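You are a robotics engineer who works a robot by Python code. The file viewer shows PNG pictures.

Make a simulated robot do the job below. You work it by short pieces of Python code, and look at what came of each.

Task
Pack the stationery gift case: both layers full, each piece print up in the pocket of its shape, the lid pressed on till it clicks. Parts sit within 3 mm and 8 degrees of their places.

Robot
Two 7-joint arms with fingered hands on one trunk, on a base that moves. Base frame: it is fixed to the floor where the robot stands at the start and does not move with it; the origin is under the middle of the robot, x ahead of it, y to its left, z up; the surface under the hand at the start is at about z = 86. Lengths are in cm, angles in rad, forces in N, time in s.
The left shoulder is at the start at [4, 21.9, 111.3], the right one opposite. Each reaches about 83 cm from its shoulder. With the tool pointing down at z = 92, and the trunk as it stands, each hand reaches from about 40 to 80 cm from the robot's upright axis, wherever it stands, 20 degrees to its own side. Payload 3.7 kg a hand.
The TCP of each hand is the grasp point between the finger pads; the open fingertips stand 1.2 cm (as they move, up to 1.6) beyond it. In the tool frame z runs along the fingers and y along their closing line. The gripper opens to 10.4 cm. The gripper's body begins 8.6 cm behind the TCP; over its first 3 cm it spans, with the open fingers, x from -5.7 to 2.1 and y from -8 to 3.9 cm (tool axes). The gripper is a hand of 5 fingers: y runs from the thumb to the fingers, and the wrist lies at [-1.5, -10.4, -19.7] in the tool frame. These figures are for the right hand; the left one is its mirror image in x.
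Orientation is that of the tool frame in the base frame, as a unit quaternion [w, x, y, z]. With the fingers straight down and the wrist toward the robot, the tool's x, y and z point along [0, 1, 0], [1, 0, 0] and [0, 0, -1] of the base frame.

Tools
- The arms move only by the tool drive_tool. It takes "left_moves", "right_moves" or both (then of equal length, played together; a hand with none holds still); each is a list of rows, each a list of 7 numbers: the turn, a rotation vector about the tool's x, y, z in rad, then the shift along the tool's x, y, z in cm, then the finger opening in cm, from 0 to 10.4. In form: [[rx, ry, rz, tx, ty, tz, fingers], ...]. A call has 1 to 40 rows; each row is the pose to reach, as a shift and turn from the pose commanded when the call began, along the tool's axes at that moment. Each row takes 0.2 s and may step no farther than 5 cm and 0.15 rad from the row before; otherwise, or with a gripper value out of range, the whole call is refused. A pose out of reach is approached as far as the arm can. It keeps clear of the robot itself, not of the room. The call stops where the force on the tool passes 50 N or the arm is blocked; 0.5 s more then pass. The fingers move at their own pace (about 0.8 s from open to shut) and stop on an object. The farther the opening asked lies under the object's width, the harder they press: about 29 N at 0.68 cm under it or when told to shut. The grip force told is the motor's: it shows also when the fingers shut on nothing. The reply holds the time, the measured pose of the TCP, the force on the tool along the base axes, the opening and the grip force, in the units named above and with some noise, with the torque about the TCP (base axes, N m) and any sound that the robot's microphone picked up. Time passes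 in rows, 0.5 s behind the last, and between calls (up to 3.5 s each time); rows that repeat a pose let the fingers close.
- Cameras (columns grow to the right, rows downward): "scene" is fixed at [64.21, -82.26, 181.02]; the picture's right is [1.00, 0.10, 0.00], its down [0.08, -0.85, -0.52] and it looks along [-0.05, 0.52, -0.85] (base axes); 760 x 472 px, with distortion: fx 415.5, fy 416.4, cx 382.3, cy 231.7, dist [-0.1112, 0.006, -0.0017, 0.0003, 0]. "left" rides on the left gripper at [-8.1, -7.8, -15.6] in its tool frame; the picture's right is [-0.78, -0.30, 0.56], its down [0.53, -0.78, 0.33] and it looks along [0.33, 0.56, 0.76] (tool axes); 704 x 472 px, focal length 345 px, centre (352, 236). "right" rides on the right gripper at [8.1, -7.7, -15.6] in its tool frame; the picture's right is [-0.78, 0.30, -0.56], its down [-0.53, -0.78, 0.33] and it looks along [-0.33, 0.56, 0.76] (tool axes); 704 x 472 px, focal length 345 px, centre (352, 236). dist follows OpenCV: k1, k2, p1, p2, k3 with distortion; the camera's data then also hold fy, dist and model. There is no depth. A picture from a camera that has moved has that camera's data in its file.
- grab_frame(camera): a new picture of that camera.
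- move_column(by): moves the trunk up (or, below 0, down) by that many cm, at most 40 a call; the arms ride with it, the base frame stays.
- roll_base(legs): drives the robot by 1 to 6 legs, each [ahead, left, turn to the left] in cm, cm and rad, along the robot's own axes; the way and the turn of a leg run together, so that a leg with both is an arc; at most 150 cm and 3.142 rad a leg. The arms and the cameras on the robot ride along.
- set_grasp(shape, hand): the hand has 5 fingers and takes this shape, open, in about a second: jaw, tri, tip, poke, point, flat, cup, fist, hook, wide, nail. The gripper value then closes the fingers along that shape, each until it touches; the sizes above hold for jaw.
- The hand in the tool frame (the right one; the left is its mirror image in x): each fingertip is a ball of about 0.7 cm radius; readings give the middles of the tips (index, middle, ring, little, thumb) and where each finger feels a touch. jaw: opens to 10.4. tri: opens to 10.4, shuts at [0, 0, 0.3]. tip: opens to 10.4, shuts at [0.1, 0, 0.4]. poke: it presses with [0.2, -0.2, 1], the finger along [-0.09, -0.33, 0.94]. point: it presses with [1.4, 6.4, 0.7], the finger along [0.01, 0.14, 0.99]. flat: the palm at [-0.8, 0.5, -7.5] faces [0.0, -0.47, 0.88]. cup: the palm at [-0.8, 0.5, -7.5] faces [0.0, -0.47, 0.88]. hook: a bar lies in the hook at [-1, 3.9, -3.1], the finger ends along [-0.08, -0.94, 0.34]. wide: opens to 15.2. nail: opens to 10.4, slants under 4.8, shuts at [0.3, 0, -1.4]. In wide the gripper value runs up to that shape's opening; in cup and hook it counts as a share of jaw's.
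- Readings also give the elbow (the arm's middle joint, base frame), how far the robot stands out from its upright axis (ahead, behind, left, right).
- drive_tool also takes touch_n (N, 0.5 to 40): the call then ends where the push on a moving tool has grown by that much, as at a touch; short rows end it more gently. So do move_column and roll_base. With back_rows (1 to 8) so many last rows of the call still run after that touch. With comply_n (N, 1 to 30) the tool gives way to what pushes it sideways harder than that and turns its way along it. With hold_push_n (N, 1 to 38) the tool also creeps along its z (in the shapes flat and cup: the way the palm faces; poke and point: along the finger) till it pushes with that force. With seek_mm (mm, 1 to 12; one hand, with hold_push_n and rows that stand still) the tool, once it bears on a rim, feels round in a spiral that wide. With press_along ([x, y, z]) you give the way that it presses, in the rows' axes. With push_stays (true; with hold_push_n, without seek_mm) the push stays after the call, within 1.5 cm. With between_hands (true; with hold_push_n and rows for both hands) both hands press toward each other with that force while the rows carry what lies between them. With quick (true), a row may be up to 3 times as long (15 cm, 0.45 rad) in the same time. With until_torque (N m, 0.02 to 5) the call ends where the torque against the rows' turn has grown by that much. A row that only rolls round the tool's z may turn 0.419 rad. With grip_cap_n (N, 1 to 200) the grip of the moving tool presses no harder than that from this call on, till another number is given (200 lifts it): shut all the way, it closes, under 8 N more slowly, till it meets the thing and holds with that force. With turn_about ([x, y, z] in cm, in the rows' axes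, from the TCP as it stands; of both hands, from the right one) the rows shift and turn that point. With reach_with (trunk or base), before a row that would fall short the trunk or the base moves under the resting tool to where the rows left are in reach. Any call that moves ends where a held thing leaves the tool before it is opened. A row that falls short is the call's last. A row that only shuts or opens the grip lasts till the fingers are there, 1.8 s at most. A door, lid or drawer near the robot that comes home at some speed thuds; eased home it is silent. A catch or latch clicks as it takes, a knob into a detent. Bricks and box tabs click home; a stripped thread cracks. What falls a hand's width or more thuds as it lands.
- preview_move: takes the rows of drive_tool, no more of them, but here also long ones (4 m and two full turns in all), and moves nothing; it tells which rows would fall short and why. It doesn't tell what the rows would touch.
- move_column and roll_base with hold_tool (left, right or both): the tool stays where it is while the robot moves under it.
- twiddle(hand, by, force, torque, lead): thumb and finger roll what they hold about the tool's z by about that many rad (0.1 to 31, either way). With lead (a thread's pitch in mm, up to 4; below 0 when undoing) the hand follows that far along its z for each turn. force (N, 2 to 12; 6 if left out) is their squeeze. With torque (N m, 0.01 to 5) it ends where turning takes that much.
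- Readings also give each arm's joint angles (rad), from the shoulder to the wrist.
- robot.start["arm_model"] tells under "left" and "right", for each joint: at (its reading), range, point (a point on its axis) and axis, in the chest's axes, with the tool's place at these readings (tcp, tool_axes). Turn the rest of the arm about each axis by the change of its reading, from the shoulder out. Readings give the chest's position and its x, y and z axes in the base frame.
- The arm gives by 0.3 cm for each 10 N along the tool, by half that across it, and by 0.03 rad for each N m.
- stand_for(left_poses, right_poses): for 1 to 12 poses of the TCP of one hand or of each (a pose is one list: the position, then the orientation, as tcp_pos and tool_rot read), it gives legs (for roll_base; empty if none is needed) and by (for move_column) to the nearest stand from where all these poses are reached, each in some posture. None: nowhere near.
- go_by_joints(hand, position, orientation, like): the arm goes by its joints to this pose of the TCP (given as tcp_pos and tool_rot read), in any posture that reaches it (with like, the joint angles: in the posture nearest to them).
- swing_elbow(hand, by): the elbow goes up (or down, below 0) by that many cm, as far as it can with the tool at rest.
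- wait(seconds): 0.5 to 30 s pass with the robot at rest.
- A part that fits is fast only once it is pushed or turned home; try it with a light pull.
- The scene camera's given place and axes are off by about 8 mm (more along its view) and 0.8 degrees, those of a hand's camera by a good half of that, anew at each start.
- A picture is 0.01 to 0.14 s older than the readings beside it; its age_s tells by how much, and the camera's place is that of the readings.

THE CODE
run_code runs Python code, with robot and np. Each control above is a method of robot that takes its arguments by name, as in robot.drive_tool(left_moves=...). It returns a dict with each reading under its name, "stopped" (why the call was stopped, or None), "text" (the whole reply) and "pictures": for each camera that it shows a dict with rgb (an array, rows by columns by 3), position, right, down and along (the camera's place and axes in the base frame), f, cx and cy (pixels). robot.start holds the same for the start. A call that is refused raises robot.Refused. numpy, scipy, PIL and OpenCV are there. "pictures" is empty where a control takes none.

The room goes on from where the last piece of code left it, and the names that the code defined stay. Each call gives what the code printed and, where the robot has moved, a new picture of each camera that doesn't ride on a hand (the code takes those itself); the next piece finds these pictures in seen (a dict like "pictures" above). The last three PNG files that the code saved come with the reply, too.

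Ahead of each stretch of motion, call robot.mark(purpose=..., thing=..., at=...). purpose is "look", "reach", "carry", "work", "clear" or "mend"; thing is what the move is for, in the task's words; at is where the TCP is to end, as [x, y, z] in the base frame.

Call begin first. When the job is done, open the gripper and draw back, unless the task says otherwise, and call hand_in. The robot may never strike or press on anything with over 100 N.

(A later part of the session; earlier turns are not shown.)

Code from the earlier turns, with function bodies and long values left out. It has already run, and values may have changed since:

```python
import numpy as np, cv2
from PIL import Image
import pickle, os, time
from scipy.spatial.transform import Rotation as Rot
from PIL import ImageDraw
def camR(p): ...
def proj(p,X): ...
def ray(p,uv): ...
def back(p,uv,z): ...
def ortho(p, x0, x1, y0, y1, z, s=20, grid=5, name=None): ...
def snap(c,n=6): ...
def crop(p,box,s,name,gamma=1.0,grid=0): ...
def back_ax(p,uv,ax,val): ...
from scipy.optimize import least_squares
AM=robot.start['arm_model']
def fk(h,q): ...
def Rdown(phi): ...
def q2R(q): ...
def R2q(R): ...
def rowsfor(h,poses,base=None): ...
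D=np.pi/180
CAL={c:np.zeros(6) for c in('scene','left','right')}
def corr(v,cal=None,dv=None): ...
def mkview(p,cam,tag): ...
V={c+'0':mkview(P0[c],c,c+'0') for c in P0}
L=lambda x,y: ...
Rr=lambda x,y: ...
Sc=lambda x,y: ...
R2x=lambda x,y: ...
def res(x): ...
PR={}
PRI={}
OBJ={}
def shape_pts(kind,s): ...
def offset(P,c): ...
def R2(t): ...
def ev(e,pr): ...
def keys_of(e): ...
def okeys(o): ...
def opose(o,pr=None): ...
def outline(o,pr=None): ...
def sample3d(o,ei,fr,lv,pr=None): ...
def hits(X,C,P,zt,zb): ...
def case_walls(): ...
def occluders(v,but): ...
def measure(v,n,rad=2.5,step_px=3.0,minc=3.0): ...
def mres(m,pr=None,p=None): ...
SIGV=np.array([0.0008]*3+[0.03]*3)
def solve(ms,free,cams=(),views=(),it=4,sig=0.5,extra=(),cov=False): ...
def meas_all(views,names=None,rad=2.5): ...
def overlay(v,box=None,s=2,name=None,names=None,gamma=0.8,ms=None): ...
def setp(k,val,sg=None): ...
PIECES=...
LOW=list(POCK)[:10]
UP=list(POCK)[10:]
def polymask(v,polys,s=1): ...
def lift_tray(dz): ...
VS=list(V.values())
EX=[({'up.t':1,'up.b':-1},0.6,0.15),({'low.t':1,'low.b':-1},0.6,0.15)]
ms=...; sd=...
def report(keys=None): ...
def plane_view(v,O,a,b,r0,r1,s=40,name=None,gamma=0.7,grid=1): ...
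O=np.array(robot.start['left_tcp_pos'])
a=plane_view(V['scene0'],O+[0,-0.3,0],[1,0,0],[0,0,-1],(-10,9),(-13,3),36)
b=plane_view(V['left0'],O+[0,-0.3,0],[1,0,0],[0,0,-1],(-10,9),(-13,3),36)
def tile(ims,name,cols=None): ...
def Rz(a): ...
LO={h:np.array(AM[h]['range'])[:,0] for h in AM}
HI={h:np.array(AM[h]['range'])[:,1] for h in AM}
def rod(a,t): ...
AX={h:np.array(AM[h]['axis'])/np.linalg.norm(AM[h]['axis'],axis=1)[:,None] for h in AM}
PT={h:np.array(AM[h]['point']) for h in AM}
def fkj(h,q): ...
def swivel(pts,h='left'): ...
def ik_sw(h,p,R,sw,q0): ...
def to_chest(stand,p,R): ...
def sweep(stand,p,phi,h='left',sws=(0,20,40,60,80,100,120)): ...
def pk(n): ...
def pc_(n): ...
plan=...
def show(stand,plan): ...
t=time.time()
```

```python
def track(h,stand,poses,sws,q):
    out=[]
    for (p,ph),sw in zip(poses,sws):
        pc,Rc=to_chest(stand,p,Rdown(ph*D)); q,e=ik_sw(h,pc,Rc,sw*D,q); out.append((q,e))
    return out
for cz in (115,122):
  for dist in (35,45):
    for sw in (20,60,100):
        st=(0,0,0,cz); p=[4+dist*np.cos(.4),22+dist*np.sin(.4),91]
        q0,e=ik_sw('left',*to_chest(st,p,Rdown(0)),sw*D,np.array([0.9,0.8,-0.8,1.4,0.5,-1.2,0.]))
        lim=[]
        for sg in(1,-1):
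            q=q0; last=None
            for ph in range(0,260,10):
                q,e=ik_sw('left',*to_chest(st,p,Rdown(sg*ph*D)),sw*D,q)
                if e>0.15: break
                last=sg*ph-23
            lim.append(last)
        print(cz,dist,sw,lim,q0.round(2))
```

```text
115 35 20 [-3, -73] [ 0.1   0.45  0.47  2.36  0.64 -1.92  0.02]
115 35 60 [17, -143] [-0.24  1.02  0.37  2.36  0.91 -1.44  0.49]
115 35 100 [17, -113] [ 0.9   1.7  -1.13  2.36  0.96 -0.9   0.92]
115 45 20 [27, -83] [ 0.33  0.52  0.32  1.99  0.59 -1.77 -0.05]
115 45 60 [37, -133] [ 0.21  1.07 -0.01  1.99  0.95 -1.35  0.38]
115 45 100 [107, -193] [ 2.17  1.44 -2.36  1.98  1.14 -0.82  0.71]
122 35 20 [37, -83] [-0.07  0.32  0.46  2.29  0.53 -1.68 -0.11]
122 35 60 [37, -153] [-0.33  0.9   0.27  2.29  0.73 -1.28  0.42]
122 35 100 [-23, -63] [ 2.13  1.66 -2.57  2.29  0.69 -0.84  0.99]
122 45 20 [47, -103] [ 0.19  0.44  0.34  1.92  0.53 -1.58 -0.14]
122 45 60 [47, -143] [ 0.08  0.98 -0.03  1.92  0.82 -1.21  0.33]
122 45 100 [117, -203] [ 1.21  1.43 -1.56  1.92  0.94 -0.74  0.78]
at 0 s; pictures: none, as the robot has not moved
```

```python
src2=r'''
ST=dict(robot.start); LOG=[]
def upd(r,show=True):
    global ST
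    for k,v in r.items():
        if k not in('pictures',): ST[k]=v
    LOG.append({k:v for k,v in r.items() if k!='pictures'})
    if show:
        p,R=tool()
        std={'stopped','text','clock','pictures','trunk travel left (down, up)','robot x, y, heading','stands out','chest position','chest axes'}
        ex={k:v for k,v in r.items() if k not in std and not k.startswith('right_') and k not in('left_tcp_pos','left_tool_rot','left_ft_force','left_torque','left_grip_width','left_grasp_force','left_shape','left_fingertips','left_joint angles','left_elbow')}
        print('t=%.1f stop=%s tcp=%s yaw=%.1f F=%s w=%.2f gf=%.1f elbow=%s'%(r.get('clock',-1),r.get('stopped'),p.round(2),yaw(R)/D,ST['left_ft_force'],ST['left_grip_width'],ST['left_grasp_force'],ST['left_elbow']),ex or '')
    return r
def tool(h='left'): return np.array(ST[h+'_tcp_pos'],float),q2R(ST[h+'_tool_rot'])
def yaw(R): return np.arctan2(R[1,1]-R[0,0],R[0,1]+R[1,0])
def stand(): return (*ST['robot x, y, heading'],ST['chest position'][2])
def leg_to(x,y,hd):
    bx,by,b=ST['robot x, y, heading']; th=hd-b; d=R2(-b)@np.array([x-bx,y-by]); k=np.sinc(th/2/np.pi)
    return [*(R2(-th/2)@d/k),th]
def path(way,r=3.0,vmax=4.2,wmax=0.135,acc=3):
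    # way: rows [x,y,z,yaw]; corners are rounded, speed eases in and out
    W=np.array(way,float); k=vmax/wmax; W[:,3]*=k
    pts=[W[0]]
    for i in range(1,len(W)-1):
        a,b,c=W[i-1],W[i],W[i+1]; la,lc=np.linalg.norm(a-b),np.linalg.norm(c-b)
        ri=r[i-1] if np.ndim(r) else r
        p0=b+(a-b)*min(ri/max(la,1e-6),.5); p2=b+(c-b)*min(2*ri/max(lc,1e-6),.5)
        for t in np.linspace(0,1,12): pts.append((1-t)**2*p0+2*t*(1-t)*b+t*t*p2)
    pts.append(W[-1]); pts=np.array(pts); d=np.diff(pts,axis=0)
    s=np.r_[0,np.cumsum(np.maximum(np.linalg.norm(d[:,:3],axis=1),np.abs(d[:,3]))+1e-9)]
    n=1
    while True:
        i=np.arange(n); v=np.minimum(1,np.minimum((i+1)/(acc+.5),(n-i)/(acc+1.)))
        if v.sum()*vmax>=s[-1]: break
        n+=1
    u=np.cumsum(v)/v.sum()*s[-1]; out=np.stack([np.interp(u,s,pts[:,j]) for j in range(4)],1); out[:,3]/=k
    return out
def mkrows(P4,g,base=None,h='left',tilt=None):
    p0,R0=base or tool(h); g=np.broadcast_to(g,len(P4))
    T=np.eye(3) if tilt is None else tilt
    return [[float(x) for x in list(Rot.from_matrix(R0.T@Rdown(q[3])@T).as_rotvec())+list(R0.T@(q[:3]-p0))+[gi]] for q,gi in zip(P4,g)]
def here(base=None):
    p,R=base or tool(); return [*p,yaw(R)]
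'''
open('mv.py','w').write(src2); exec(src2)
robot.mark(purpose='reach',thing='STAR stamp',at=[63.8,2.7,88.5])
lg=leg_to(2,-32,-15*D); print(lg)
r=upd(robot.roll_base(legs=[[float(x) for x in lg]],hold_tool='left'))
print(r['text'])
```

```text
[np.float64(6.111829817722139), np.float64(-31.33289962405486), -0.2627993877991494]
t=7.0 stop=None tcp=[ 60.85   8.06 106.12] yaw=-0.2 F=[0.0, 0.3, -0.5] w=10.37 gf=0.0 elbow=[33.2, 10.15, 102.1] 
clock: 7.0
left_tcp_pos: [60.85, 8.06, 106.12]
left_tool_rot: [0.001, 0.708, 0.706, -0.002]
left_ft_force: [0.0, 0.3, -0.5]
left_torque: [0.02, 0.01, 0.03]
left_grip_width: 10.37
left_grasp_force: 0.0
left_shape: jaw
left_fingertips: [[-0.56, 5.77, 0.3], [1.06, 5.86, 0.41], [2.81, 5.99, -0.02], [4.37, 5.7, -1.94], [0.04, -5.86, 0.24]]
left_joint angles: [0.918, 0.965, 0.119, 1.545, 0.771, -1.925, 0.059]
left_elbow: [33.2, 10.15, 102.1]
right_tcp_pos: [34.35, -67.66, 115.05]
right_tool_rot: [-0.001, 0.794, 0.608, 0.0]
right_ft_force: [0.8, 0.3, 0.2]
right_torque: [0.02, -0.01, -0.01]
right_grip_width: 10.36
right_grasp_force: 0.1
right_shape: jaw
right_fingertips: [[0.58, 5.83, 0.32], [-1.08, 5.93, 0.38], [-2.81, 5.83, 0.02], [-4.33, 5.73, -1.95], [0.07, -5.94, 0.21]]
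right_joint angles: [-0.056, 2.26, 0.552, 2.026, 1.948, -1.126, 0.787]
right_elbow: [-3.4, -77.43, 132.27]
trunk travel left (down, up): [-35.1, 12.0]
robot x, y, heading: [1.84, -31.43, -0.265]
stands out: [53.8, 37.4, 60.2, 53.6]
chest position: [2.07, -31.33, 111.38]
chest axes: [[0.9652, -0.2614, -0.0007], [0.2614, 0.9652, -0.0008], [0.0009, 0.0006, 1.0]]
at 7 s; pictures: scene
```

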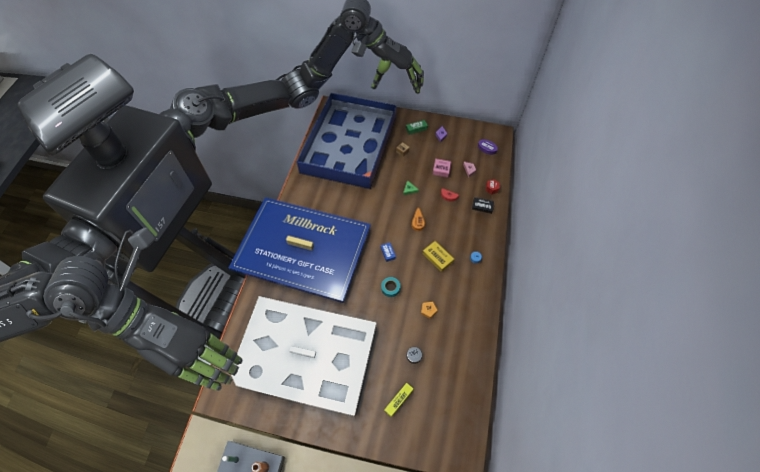

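```python
r=upd(robot.move_column(by=7,hold_tool='left'))
r=upd(robot.set_grasp(shape='tip',hand='left'))
print(ST['left_fingertips'],ST['left_joint angles'],ST['chest position'])
def view(cam,tag,n=3,objs=None):
    v=mkview(snap(cam,n),cam,tag); v['objs']=list(objs if objs is not None else [k for k in OBJ if k not in GONE]); v['st']=dict(ST); V[tag]=v; return v
GONE=set()
vl=view('left','left1'); vr=view('right','right1'); vs=view('scene','scene1',6)
overlay(vl,None,2,'a.png'); overlay(vr,None,2,'b.png')
O=tool()[0]; plane_view(vs,O+[0,-0.3,0],[1,0,0],[0,0,-1],(-10,9),(-13,3),36,'c.png')
```

```text
t=8.8 stop=None tcp=[ 60.92   8.07 106.01] yaw=-0.2 F=[-1.0, -0.4, 0.2] w=10.37 gf=0.0 elbow=[30.57, 9.7, 104.67] 
t=9.7 stop=None tcp=[ 60.91   8.09 106.03] yaw=-0.2 F=[0.2, 0.8, 0.9] w=10.35 gf=0.0 elbow=[30.43, 10.21, 104.35] 
[[0.01, 5.81, 0.31], [0.96, -0.4, -4.31], [2.49, -0.81, -4.97], [3.63, -0.88, -5.51], [0.04, -5.86, 0.24]] [0.639, 0.92, 0.262, 1.628, 0.757, -1.805, 0.061] [2.13, -31.42, 118.29]
at 10 s; pictures: scene, a.png, b.png, c.png
```

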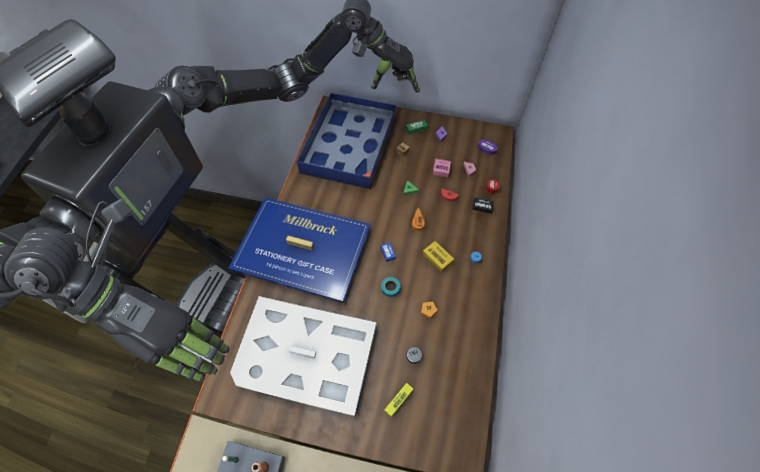

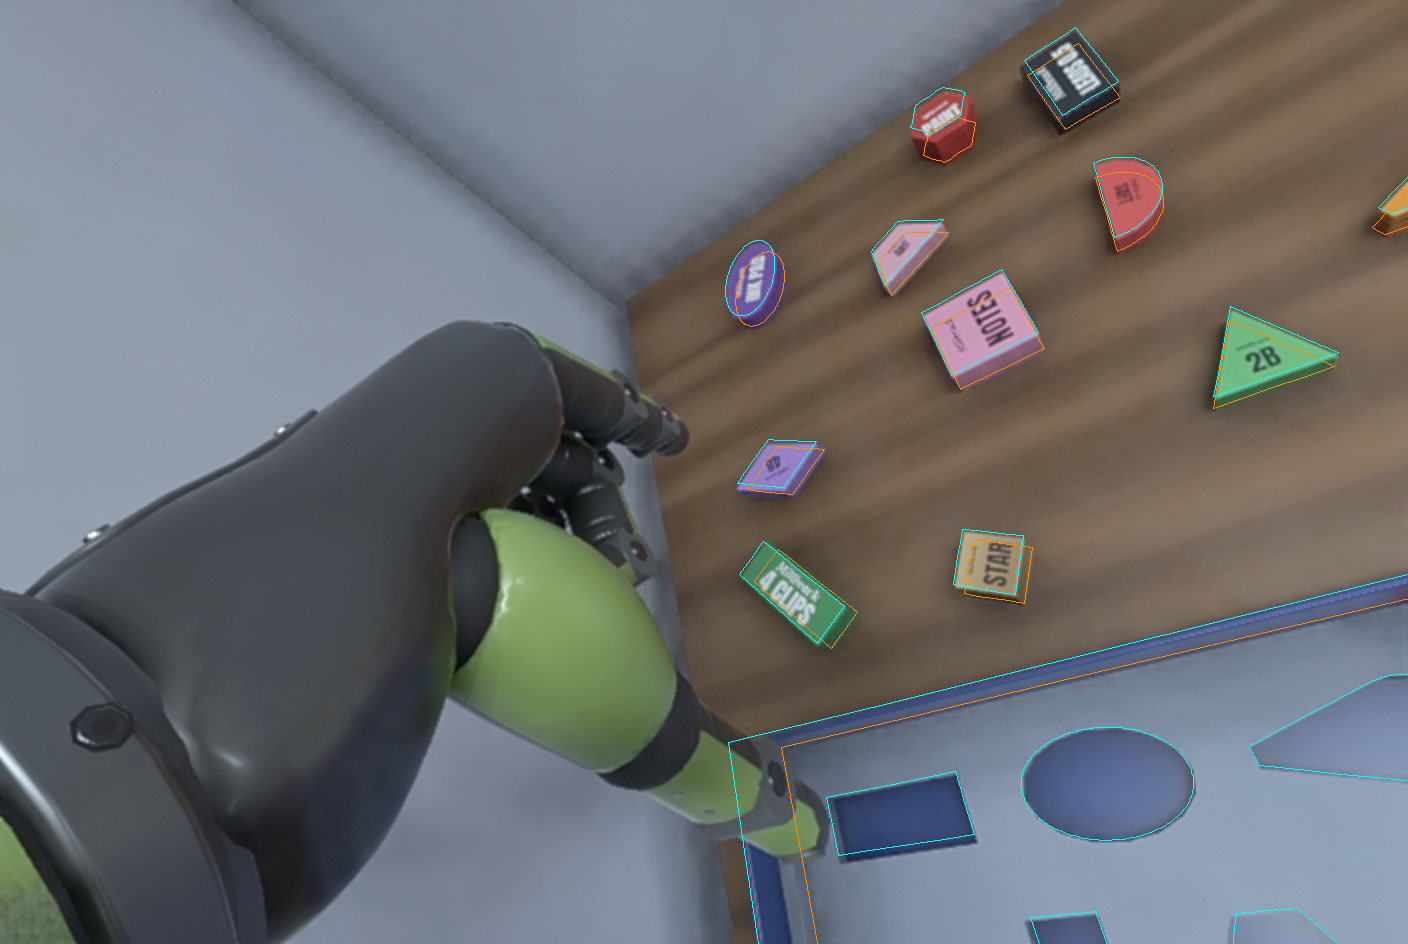

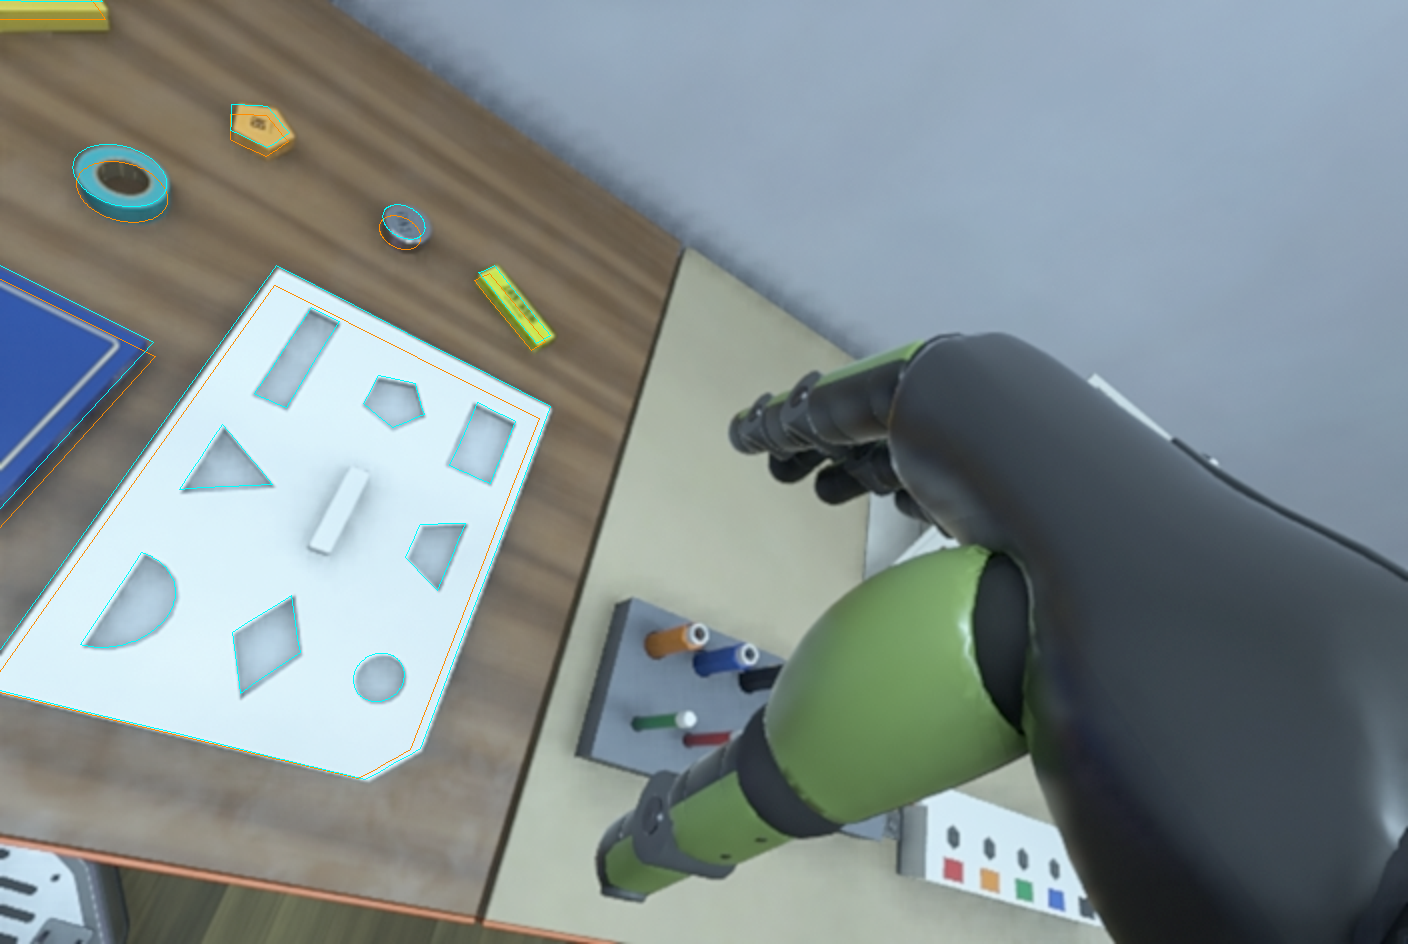

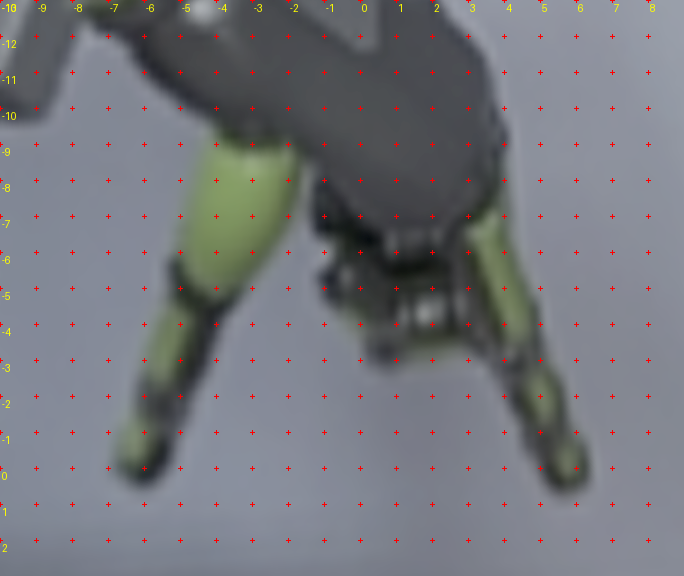

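```python
def drive(P4,g,base=None,show=True,tilt=None,**kw):
    rows=mkrows(P4,g,base,tilt=tilt); return upd(robot.drive_tool(left_moves=rows,**kw),show)
c=pc_('star'); ph=PR['star.th']
P4=path([here(),[*c,94.5,ph]])
print(len(P4))
drive(P4,4.6)
print(ST['left_fingertips'],ST['left_joint angles'],ST['chest position'])
v=view('left','h_star'); overlay(v,None,2,'a.png')
```

```text
8
t=12.4 stop=None tcp=[63.61  2.6  94.69] yaw=-37.9 F=[-0.4, 0.2, 0.4] w=4.33 gf=0.1 elbow=[30.16, 7.58, 101.16] {"left joints allow a turn about the tool's z of": [1.047, -3.142]}
[[-0.04, 2.98, 0.42], [0.92, -0.45, -4.63], [2.55, -0.72, -5.49], [3.67, -0.74, -6.21], [0.08, -3.02, 0.37]] [0.555, 0.808, 0.194, 1.379, 1.026, -1.588, -0.6] [2.14, -31.44, 118.29]
at 12 s; pictures: scene, a.png
```

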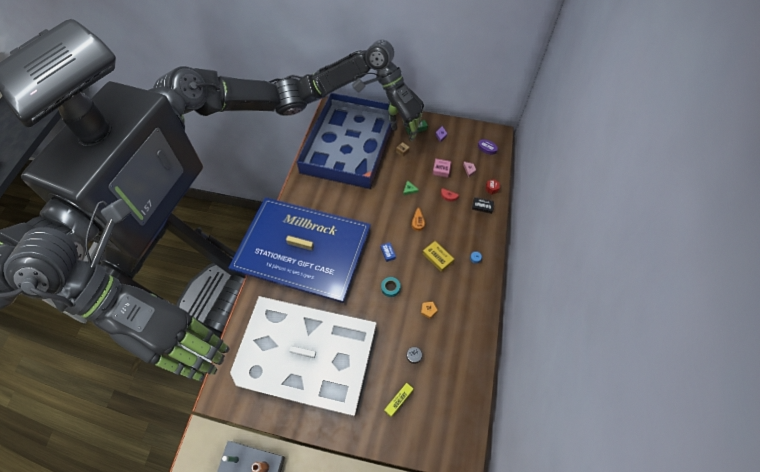

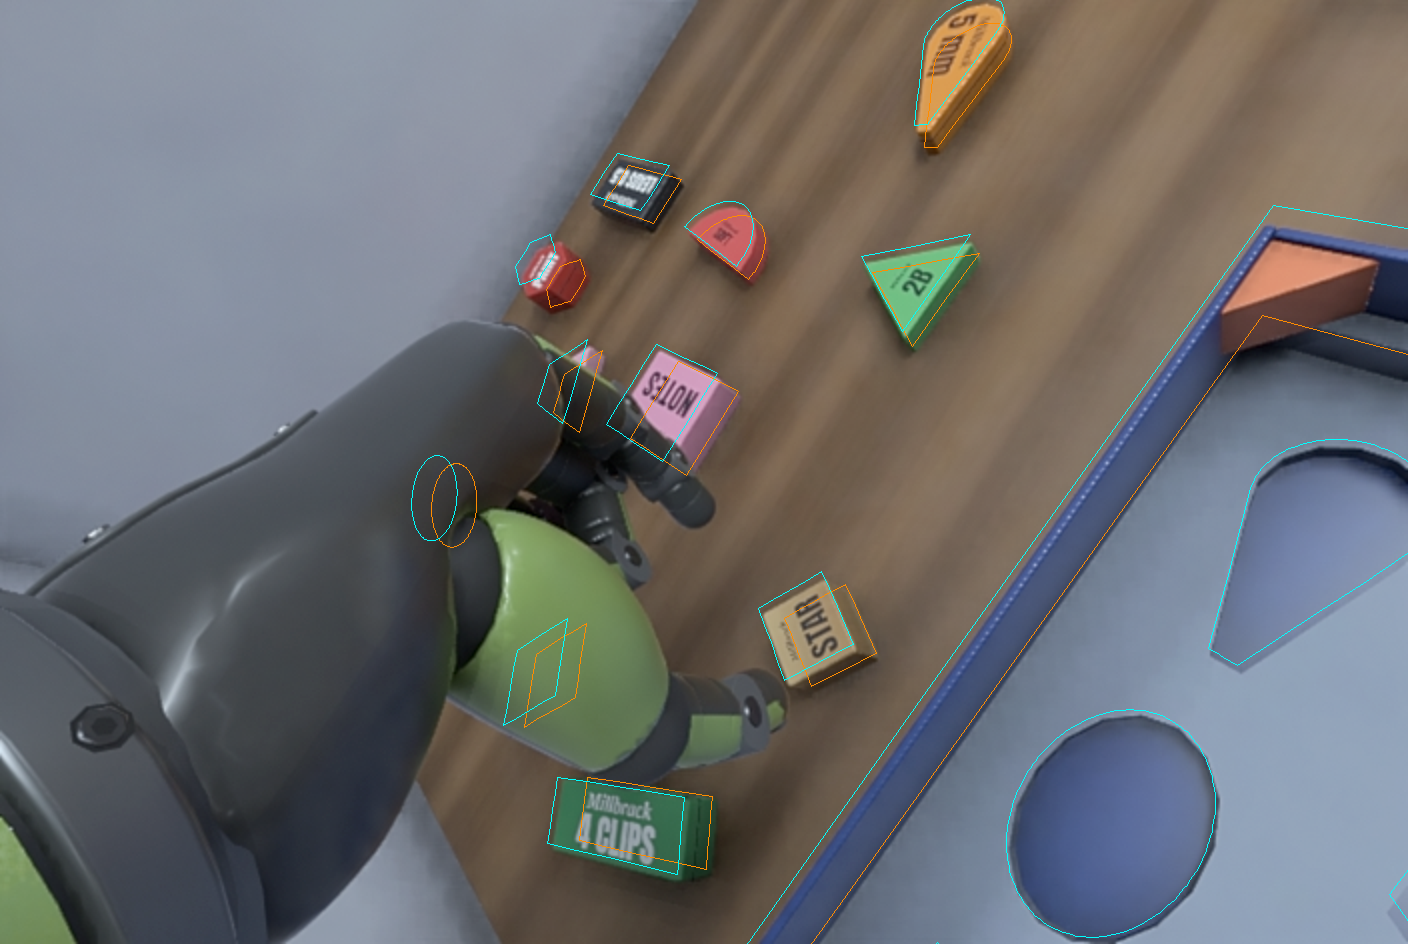

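```python
src3=r'''
def vtool(v,h='left'):
    # true tool pose of a hand-camera view, with the view's own correction
    p=np.array(v['st'][h+'_tcp_pos'],float); R=q2R(v['st'][h+'_tool_rot'])
    # camera mount from the readings
    a=corr(v,dv=np.zeros(6)); b=corr(v); dR=camR(b)@camR(a).T
    R=v['R0']@MOUNT[h][1].T; p=v['position']-R@MOUNT[h][0]
    return b['position']+dR@(p-a['position']), dR@R
def handmask(v):
    m=np.zeros(v['rgb'].shape[:2],np.uint8)
    cv2.fillPoly(m,[np.round(np.array([(0,570),(440,310),(530,310),(575,380),(640,470),(660,560),(655,600),(680,660),(690,770),(620,795),(450,720),(280,944),(0,944)])/2).astype(np.int32)],1)
    p,R=vtool(v); c=corr(v); ft=np.array(v['st']['left_fingertips'])
    for i,kn in((0,[-0.6,2.8,-7.5]),(4,[0,-3.3,-8.5]),(1,[1.0,3.0,-8.5])):
        for t in np.linspace(0,0.75,12):
            X=p+R@(ft[i]+(np.array(kn)-ft[i])*t); u=proj(c,X); d=(X-c['position'])@c['along']
            cv2.circle(m,(int(u[0]),int(u[1])),int(345*(0.8+0.5*t)/d*1.08+3),1,-1)
    v['mask']=m
def align(v,names=None,rads=(8,6,4,2.5,2),sig=None):
    s0=v.get('sig',SIGV); v['sig']=sig if sig is not None else s0
    for rad in rads:
        ms=meas_all([v],names,rad); solve(ms,[],views=[v],it=3,sig=rad/4)
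    v['sig']=s0
    return ms
'''
exec(src3); open('v3.py','w').write(src3)
MOUNT={}
for h,tags in(('left',['left1','h_star']),('right',['right1'])):
    ps=[];Rs=[]
    for t in tags:
        v=V[t]; p=np.array(v['st'][h+'_tcp_pos']); R=q2R(v['st'][h+'_tool_rot']); ps.append(R.T@(v['position']-p)); Rs.append(R.T@v['R0']); print(h,ps[-1].round(3),Rs[-1].T.round(4).tolist())
    MOUNT[h]=(np.mean(ps,0),Rot.from_matrix(Rs).mean().as_matrix())
for t in('left1','h_star'): handmask(V[t])
V['right1']['mask']=V['right0']['mask']
polymask(V['scene1'],[[(0,240),(120,280),(232,340),(232,385),(0,385)]])
# better starts for the fits that had stuck
PR.update({'crayons.s1':4.35,'crayons.x':74.9,'crayons.y':-32.2,'staples.s0':4.2,'staples.s1':2.4,'pins.s0':1.65,'pins.h':1.8,'paint.h':2.2,'paint.s0':1.85,'lid.th':-11.2*D,'lid.s0':30.5,'lid.x':39.8,'lid.y':-33.2,'pent.h':1.2})
v=V['h_star']; align(v,[n for n in OBJ if n!='case'],sig=SIGV*15); print(v['dv'])
VS=list(V.values()); HV=[v for v in VS if v['cam']!='scene']
for rad in(4,3,2.5,2,2):
    ms=meas_all(VS,rad=rad) if rad<4 else meas_all(VS,rad=2.5); sd=solve(ms,PR.keys(),cams=CAL.keys(),views=HV,it=4,sig=rad/4,extra=EX,cov=True)
    print(rad,np.median(np.abs(np.concatenate([mres(m) for m in ms]))))
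report(); print({k:np.round(sd[k],3) for k in('zT','left','case.x','low.t','up.t')})
for v in HV: print(v['tag'],v['dv'].round(4))
overlay(V['h_star'],(240,0,704,472),3,'a.png',ms=ms)
```

```text
left [ -8.168  -7.779 -15.555] [[-0.7757, -0.2989, 0.5558], [0.5355, -0.7778, 0.3291], [0.3339, 0.5529, 0.7634]]
left [ -8.105  -7.871 -15.418] [[-0.7769, -0.2955, 0.5561], [0.5341, -0.777, 0.3333], [0.3336, 0.5559, 0.7614]]
right [  8.134  -7.7   -15.609] [[-0.7764, 0.2927, -0.5582], [-0.5335, -0.7767, 0.3348], [-0.3355, 0.5577, 0.7592]]
[ 0.00206669 -0.0026612   0.00200975 -0.07418097 -0.20414332 -0.09422974]
4 0.11598486418957178
3 0.1090884323698327
2.5 0.10213266955082394
2 0.09643162875787895
2 0.09465920956252957
clips s0=6.41 s1=2.39 x=67.69 y=12.81 th=25.67 h=1.80
star s0=2.77 x=63.86 y=2.89 th=-37.86 h=2.06
ink s0=3.09 s1=1.99 x=89.78 y=6.80 th=-29.05 h=1.43
notes s0=4.61 x=75.70 y=-3.04 th=-7.65 h=1.80
paint s0=2.02 x=90.29 y=-8.63 th=83.89 h=2.05
tear s0=1.69 s1=4.81 s2=0.60 x=69.50 y=-22.92 th=92.66 h=1.40
staples s0=3.93 s1=2.33 x=62.07 y=-32.34 th=-65.18 h=1.41
crayons s0=7.06 s1=4.46 x=74.98 y=-32.15 th=-44.40 h=1.58
tape s0=2.34 x=63.41 y=-41.72 h=1.67
pins s0=1.73 x=69.93 y=-58.08 h=1.53
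diamond s0=2.97 s1=1.80 x=75.52 y=10.80 th=85.74 h=1.24
trap s0=5.01 s1=2.39 s2=2.62 x=84.14 y=-2.28 th=17.02 h=1.23
tri s0=2.57 x=66.67 y=-11.24 th=-11.87 h=1.22
half s0=2.57 s1=2.54 x=77.70 y=-12.76 th=-110.95 h=1.20
leads s0=5.60 s1=3.01 x=87.30 y=-15.17 th=-9.22 h=1.16
disc s0=1.39 x=84.77 y=-31.59 h=1.19
pent s0=2.11 x=72.99 y=-46.70 th=-7.31 h=1.13
high s0=7.58 s1=2.06 x=67.12 y=-68.03 th=54.03 h=1.19
zT=86.39 case.x=47.62 case.y=4.63 case.th=-10.58 case.h=5.37 low.t=1.13 low.b=0.35 low.c=0.07 tray.x=44.94 tray.y=-60.02 tray.th=-7.72 up.t=2.50 up.b=1.77 up.c=0.08 case.s0=21.40 case.s1=29.62 tray.s0=29.10 tray.s1=21.09 tray.s2=2.33 lid.s0=29.74 lid.s1=21.87 lid.x=39.96 lid.y=-33.32 lid.th=-11.49 lid.h=2.47 p_crayons.x=-6.71 p_crayons.y=9.18 p_pins.x=-0.09 p_pins.y=10.28 p_clips.x=6.63 p_clips.y=9.10 p_staples.x=0.14 p_staples.y=3.35 p_tape.x=-6.72 p_tape.y=0.30 p_ink.x=6.48 p_ink.y=0.18 p_paint.x=-0.09 p_paint.y=-3.19 p_notes.x=-6.61 p_notes.y=-8.81 p_star.x=-0.15 p_star.y=-9.93 p_tear.x=6.49 p_tear.y=-9.94 p_half.x=-8.96 p_half.y=6.41 p_tri.x=-0.00 p_tri.y=6.55 p_high.x=8.92 p_high.y=6.64 p_diamond.x=-8.97 p_diamond.y=0.00 p_pent.x=8.93 p_pent.y=0.01 p_disc.x=-8.94 p_disc.y=-6.60 p_trap.x=-0.01 p_trap.y=-6.49 p_leads.x=8.93 p_leads.y=-6.81
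scene [-0.0084  0.0152  0.0095 -0.2655 -0.3069 -0.7556]
left [ 0.0027 -0.0116 -0.0099 -0.1767  0.1909 -0.3369]
right [-0.0088 -0.0019  0.0018 -0.1625 -0.0612  0.596 ]
{'zT': np.float64(0.192), 'left': array([0.001, 0.001, 0.001, 0.115, 0.092, 0.151]), 'case.x': np.float64(0.07), 'low.t': np.float64(0.038), 'up.t': np.float64(0.045)}
left0 [-0.0014  0.0004 -0.0006  0.0341  0.0348  0.0338]
right0 [-0.0002 -0.0001  0.0001 -0.0068  0.0003  0.0081]
left1 [ 0.0009 -0.0003 -0.0003 -0.0177 -0.0212 -0.014 ]
right1 [-0.      0.0001 -0.0001  0.0052 -0.0009 -0.0022]
h_star [ 0.0005 -0.0004  0.0006 -0.0182 -0.0117 -0.0231]
at 12 s; pictures: a.png
```

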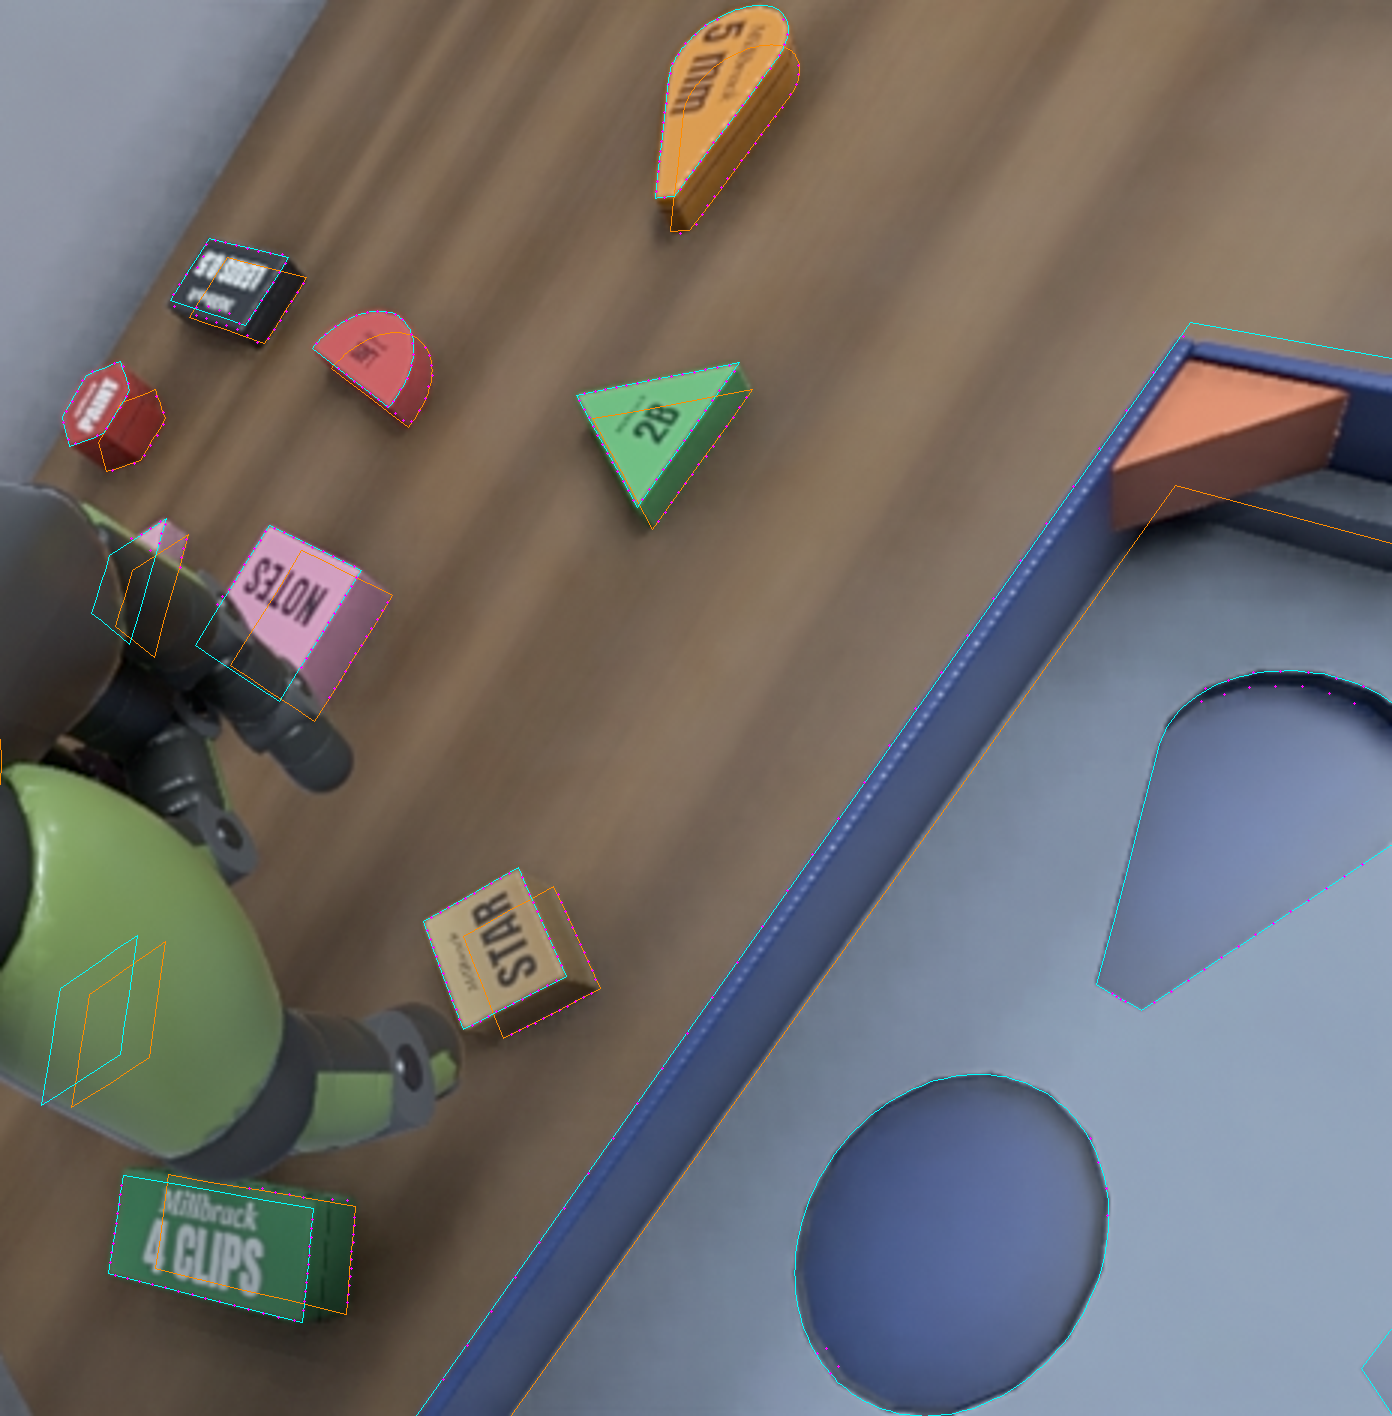

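```python
MOUNT['left']=(np.array([-8.14,-7.77,-15.57]),MOUNT['left'][1])
def tipdraw(v,im,box,s):
    p,R=vtool(v); c=corr(v); d=ImageDraw.Draw(im)
    for i in(0,4):
        X=p+R@np.array(v['st']['left_fingertips'][i]); u=(proj(c,X)-box[:2]+.5)*s; r=0.7*345/((X-c['position'])@c['along'])*s
        d.ellipse([u[0]-r,u[1]-r,u[0]+r,u[1]+r],outline=(255,0,0))
    return im
ims=[]
for t,box in(('left1',(300,180,380,260)),('left1',(360,370,440,450)),('h_star',(300,210,380,290)),('h_star',(340,310,420,390))):
    ims.append(tipdraw(V[t],crop(V[t],box,5,None,0.6),np.array(box),5)); print(V[t]['spread'],vtool(V[t])[0])
tile(ims,'a.png')
print(ST['text'])
```

```text
[0. 0. 0.] [ 60.90264814   8.06071872 106.03683704]
[0. 0. 0.] [ 60.90264814   8.06071872 106.03683704]
[7.10542736e-15 1.11022302e-16 1.42108547e-14] [63.58377325  2.6625801  94.58850185]
[7.10542736e-15 1.11022302e-16 1.42108547e-14] [63.58377325  2.6625801  94.58850185]
clock: 12.4
left_tcp_pos: [63.61, 2.6, 94.69]
left_tool_rot: [-0.002, 0.898, 0.439, 0.001]
left_ft_force: [-0.4, 0.2, 0.4]
left_torque: [0.0, -0.02, 0.0]
left_grip_width: 4.33
left_grasp_force: 0.1
left_shape: tip
left_fingertips: [[-0.04, 2.98, 0.42], [0.92, -0.45, -4.63], [2.55, -0.72, -5.49], [3.67, -0.74, -6.21], [0.08, -3.02, 0.37]]
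left_joint angles: [0.555, 0.808, 0.194, 1.379, 1.026, -1.588, -0.6]
left_elbow: [30.16, 7.58, 101.16]
right_tcp_pos: [34.32, -67.64, 122.18]
right_tool_rot: [-0.002, 0.794, 0.608, -0.001]
right_ft_force: [-0.1, 0.6, 0.0]
right_torque: [-0.01, 0.0, 0.02]
right_grip_width: 10.36
right_grasp_force: 0.1
right_shape: jaw
right_fingertips: [[0.58, 5.83, 0.32], [-1.08, 5.93, 0.38], [-2.81, 5.83, 0.02], [-4.33, 5.73, -1.95], [0.07, -5.94, 0.21]]
right_joint angles: [-0.052, 2.264, 0.552, 2.023, 1.953, -1.127, 0.784]
right_elbow: [-3.4, -77.58, 139.18]
left joints allow a turn about the tool's z of: [1.047, -3.142]
trunk travel left (down, up): [-42.1, 5.0]
robot x, y, heading: [1.84, -31.42, -0.263]
stands out: [55.5, 33.0, 59.6, 53.5]
chest position: [2.14, -31.44, 118.29]
chest axes: [[0.9652, -0.2613, -0.0012], [0.2613, 0.9652, -0.0005], [0.0013, 0.0002, 1.0]]
at 12 s; pictures: a.png
```

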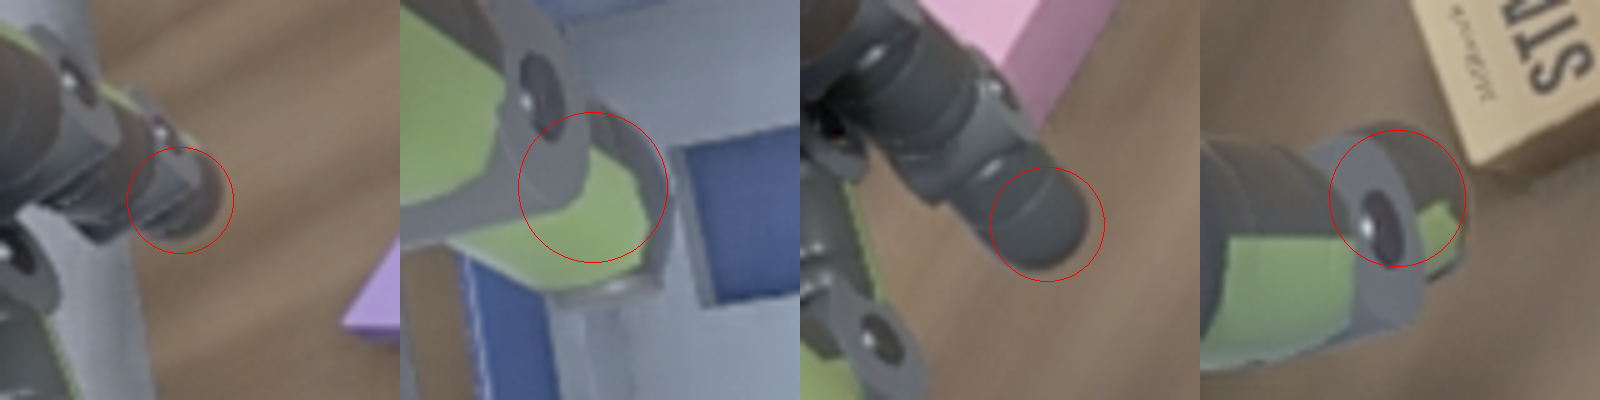

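```python
def grasp(v,xy,ph,ztip,gopen,cap=12,tipz=0.42):
    base=vtool(v); z=PR['zT']+ztip+tipz; h=here(base)
    P4=path([h,[*xy,z+min(2.5,(h[2]-z)/2),ph],[*xy,z,ph]],r=1.5,vmax=3.0)
    P4=np.vstack([P4,P4[-1],P4[-1]]); g=[gopen]*(len(P4)-1)+[0]
    drive(P4,g,base,grip_cap_n=cap); print('aim',P4[-1].round(2),'tips',ST['left_fingertips'][0],ST['left_fingertips'][4])
grasp(V['h_star'],pc_('star'),PR['star.th'],1.45,4.6)
print(ST['text'][:700])
v=view('left','g_star'); handmask(v); print(vtool(v)[0]); overlay(v,(240,120,704,472),2.5,'a.png')
```

```text
t=15.6 stop=None tcp=[63.84  2.66 88.37] yaw=-37.9 F=[0.6, 0.7, -0.6] w=0.00 gf=12.0 elbow=[28.89, 6.57, 98.72] {'left_mean force': [-0.07, 0.06, -0.05], "left joints allow a turn about the tool's z of": [0.873, -3.142]}
aim [63.86  2.89 88.26 -0.66] tips [-0.12, 0.27, 0.45] [0.04, -0.71, 0.41]
clock: 15.6
left_tcp_pos: [63.84, 2.66, 88.37]
left_tool_rot: [-0.002, 0.898, 0.439, 0.001]
left_ft_force: [0.6, 0.7, -0.6]
left_mean force: [-0.07, 0.06, -0.05]
left_torque: [0.03, -0.01, 0.03]
left_grip_width: 0.0
left_grasp_force: 12.0
left_shape: tip
left_fingertips: [[-0.12, 0.27, 0.45], [0.93, -0.42, -4.98], [2.43, -0.77, -5.71], [3.59, -0.8, -6.4], [0.04, -0.71, 0.41]]
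left_joint angles: [0.463, 0.759, 0.202, 1.311, 1.009, -1.459, -0.688]
left_elbow: [28.89, 6.57, 98.72]
right_tcp_pos: [34.34, -67.64, 122.18]
right_tool_rot: [-0.002, 0.794, 0.608, -0.001]
right_ft_force: [0.4, 0.6, -0.6]
right_mean force: [-0.11, -0.14, -0.12]
right_torque: [0.01, 0.06, 0.02]
right_grip_width: 10.36
r
[63.82438003  2.87592169 88.32169627]
at 16 s; pictures: scene, a.png
```

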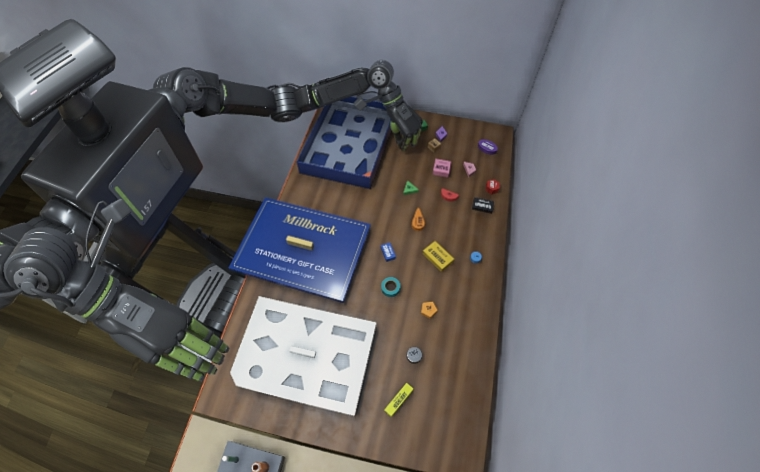

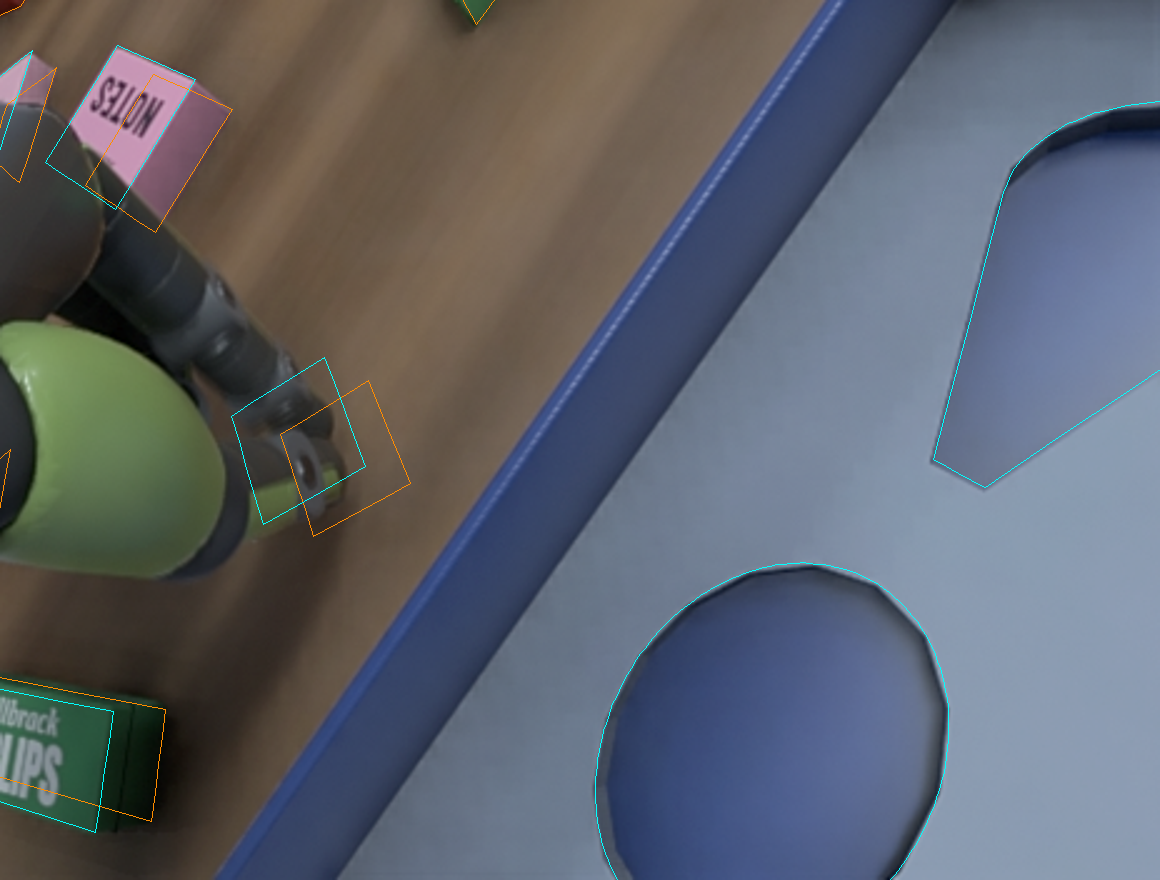

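```python
vs=view('scene','scene2',6)
a=crop(vs,(370,100,480,190),8,None,0.7); b=crop(V['scene1'],(370,100,480,190),8,None,0.7); tile([b,a],'a.png')
v=V['g_star']; v['objs']=[n for n in v['objs'] if n!='star']
del V['scene2']
VS=list(V.values()); HV=[v for v in VS if v['cam']!='scene']
for rad in(3,2.5,2):
    ms=meas_all(VS,rad=rad); sd=solve(ms,PR.keys(),cams=CAL.keys(),views=HV,it=4,sig=rad/4,extra=EX,cov=True)
print(PR['zT'],sd['zT'],CAL['left'],sd['left'],PR['star.h'],pc_('star'))
for v in HV: print(v['tag'],v['dv'].round(4))
print(LOG[-1]['text'][-600:])
crop(V['g_star'],(0,0,704,472),2,'b.png',0.7)
```

```text
86.3743608777188 0.19031283960512937 [ 0.00279567 -0.01148994 -0.0097041  -0.19711184  0.16640525 -0.30252044] [0.00134945 0.00118949 0.00133157 0.11188511 0.08550947 0.148724  ] 2.062617834672953 [63.90575214  2.90381978]
left0 [-0.0013  0.0005 -0.0004  0.0328  0.0347  0.0326]
right0 [-0.0001 -0.0002  0.0001 -0.0036 -0.0009  0.0052]
left1 [ 0.001  -0.0002 -0.0001 -0.0194 -0.0212 -0.0143]
right1 [-0.0001  0.0001 -0.      0.0023  0.0001  0.0009]
h_star [ 0.0005 -0.0005  0.001  -0.0267  0.0104 -0.027 ]
g_star [-0.0001 -0.     -0.0007  0.0113 -0.0223  0.0056]
dth: 10.36
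right_grasp_force: 0.1
right_shape: jaw
right_fingertips: [[0.58, 5.83, 0.32], [-1.08, 5.93, 0.38], [-2.81, 5.83, 0.02], [-4.33, 5.73, -1.95], [0.07, -5.94, 0.21]]
right_joint angles: [-0.052, 2.264, 0.552, 2.021, 1.953, -1.127, 0.784]
right_elbow: [-3.4, -77.58, 139.18]
left joints allow a turn about the tool's z of: [0.873, -3.142]
trunk travel left (down, up): [-42.1, 5.0]
robot x, y, heading: [1.84, -31.42, -0.263]
stands out: [55.7, 33.0, 60.0, 53.5]
chest position: [2.14, -31.43, 118.29]
chest axes: [[0.9652, -0.2613, -0.0012], [0.2613, 0.9652, -0.0006], [0.0013, 0.0002, 1.0]]
at 16 s; pictures: a.png, b.png
```

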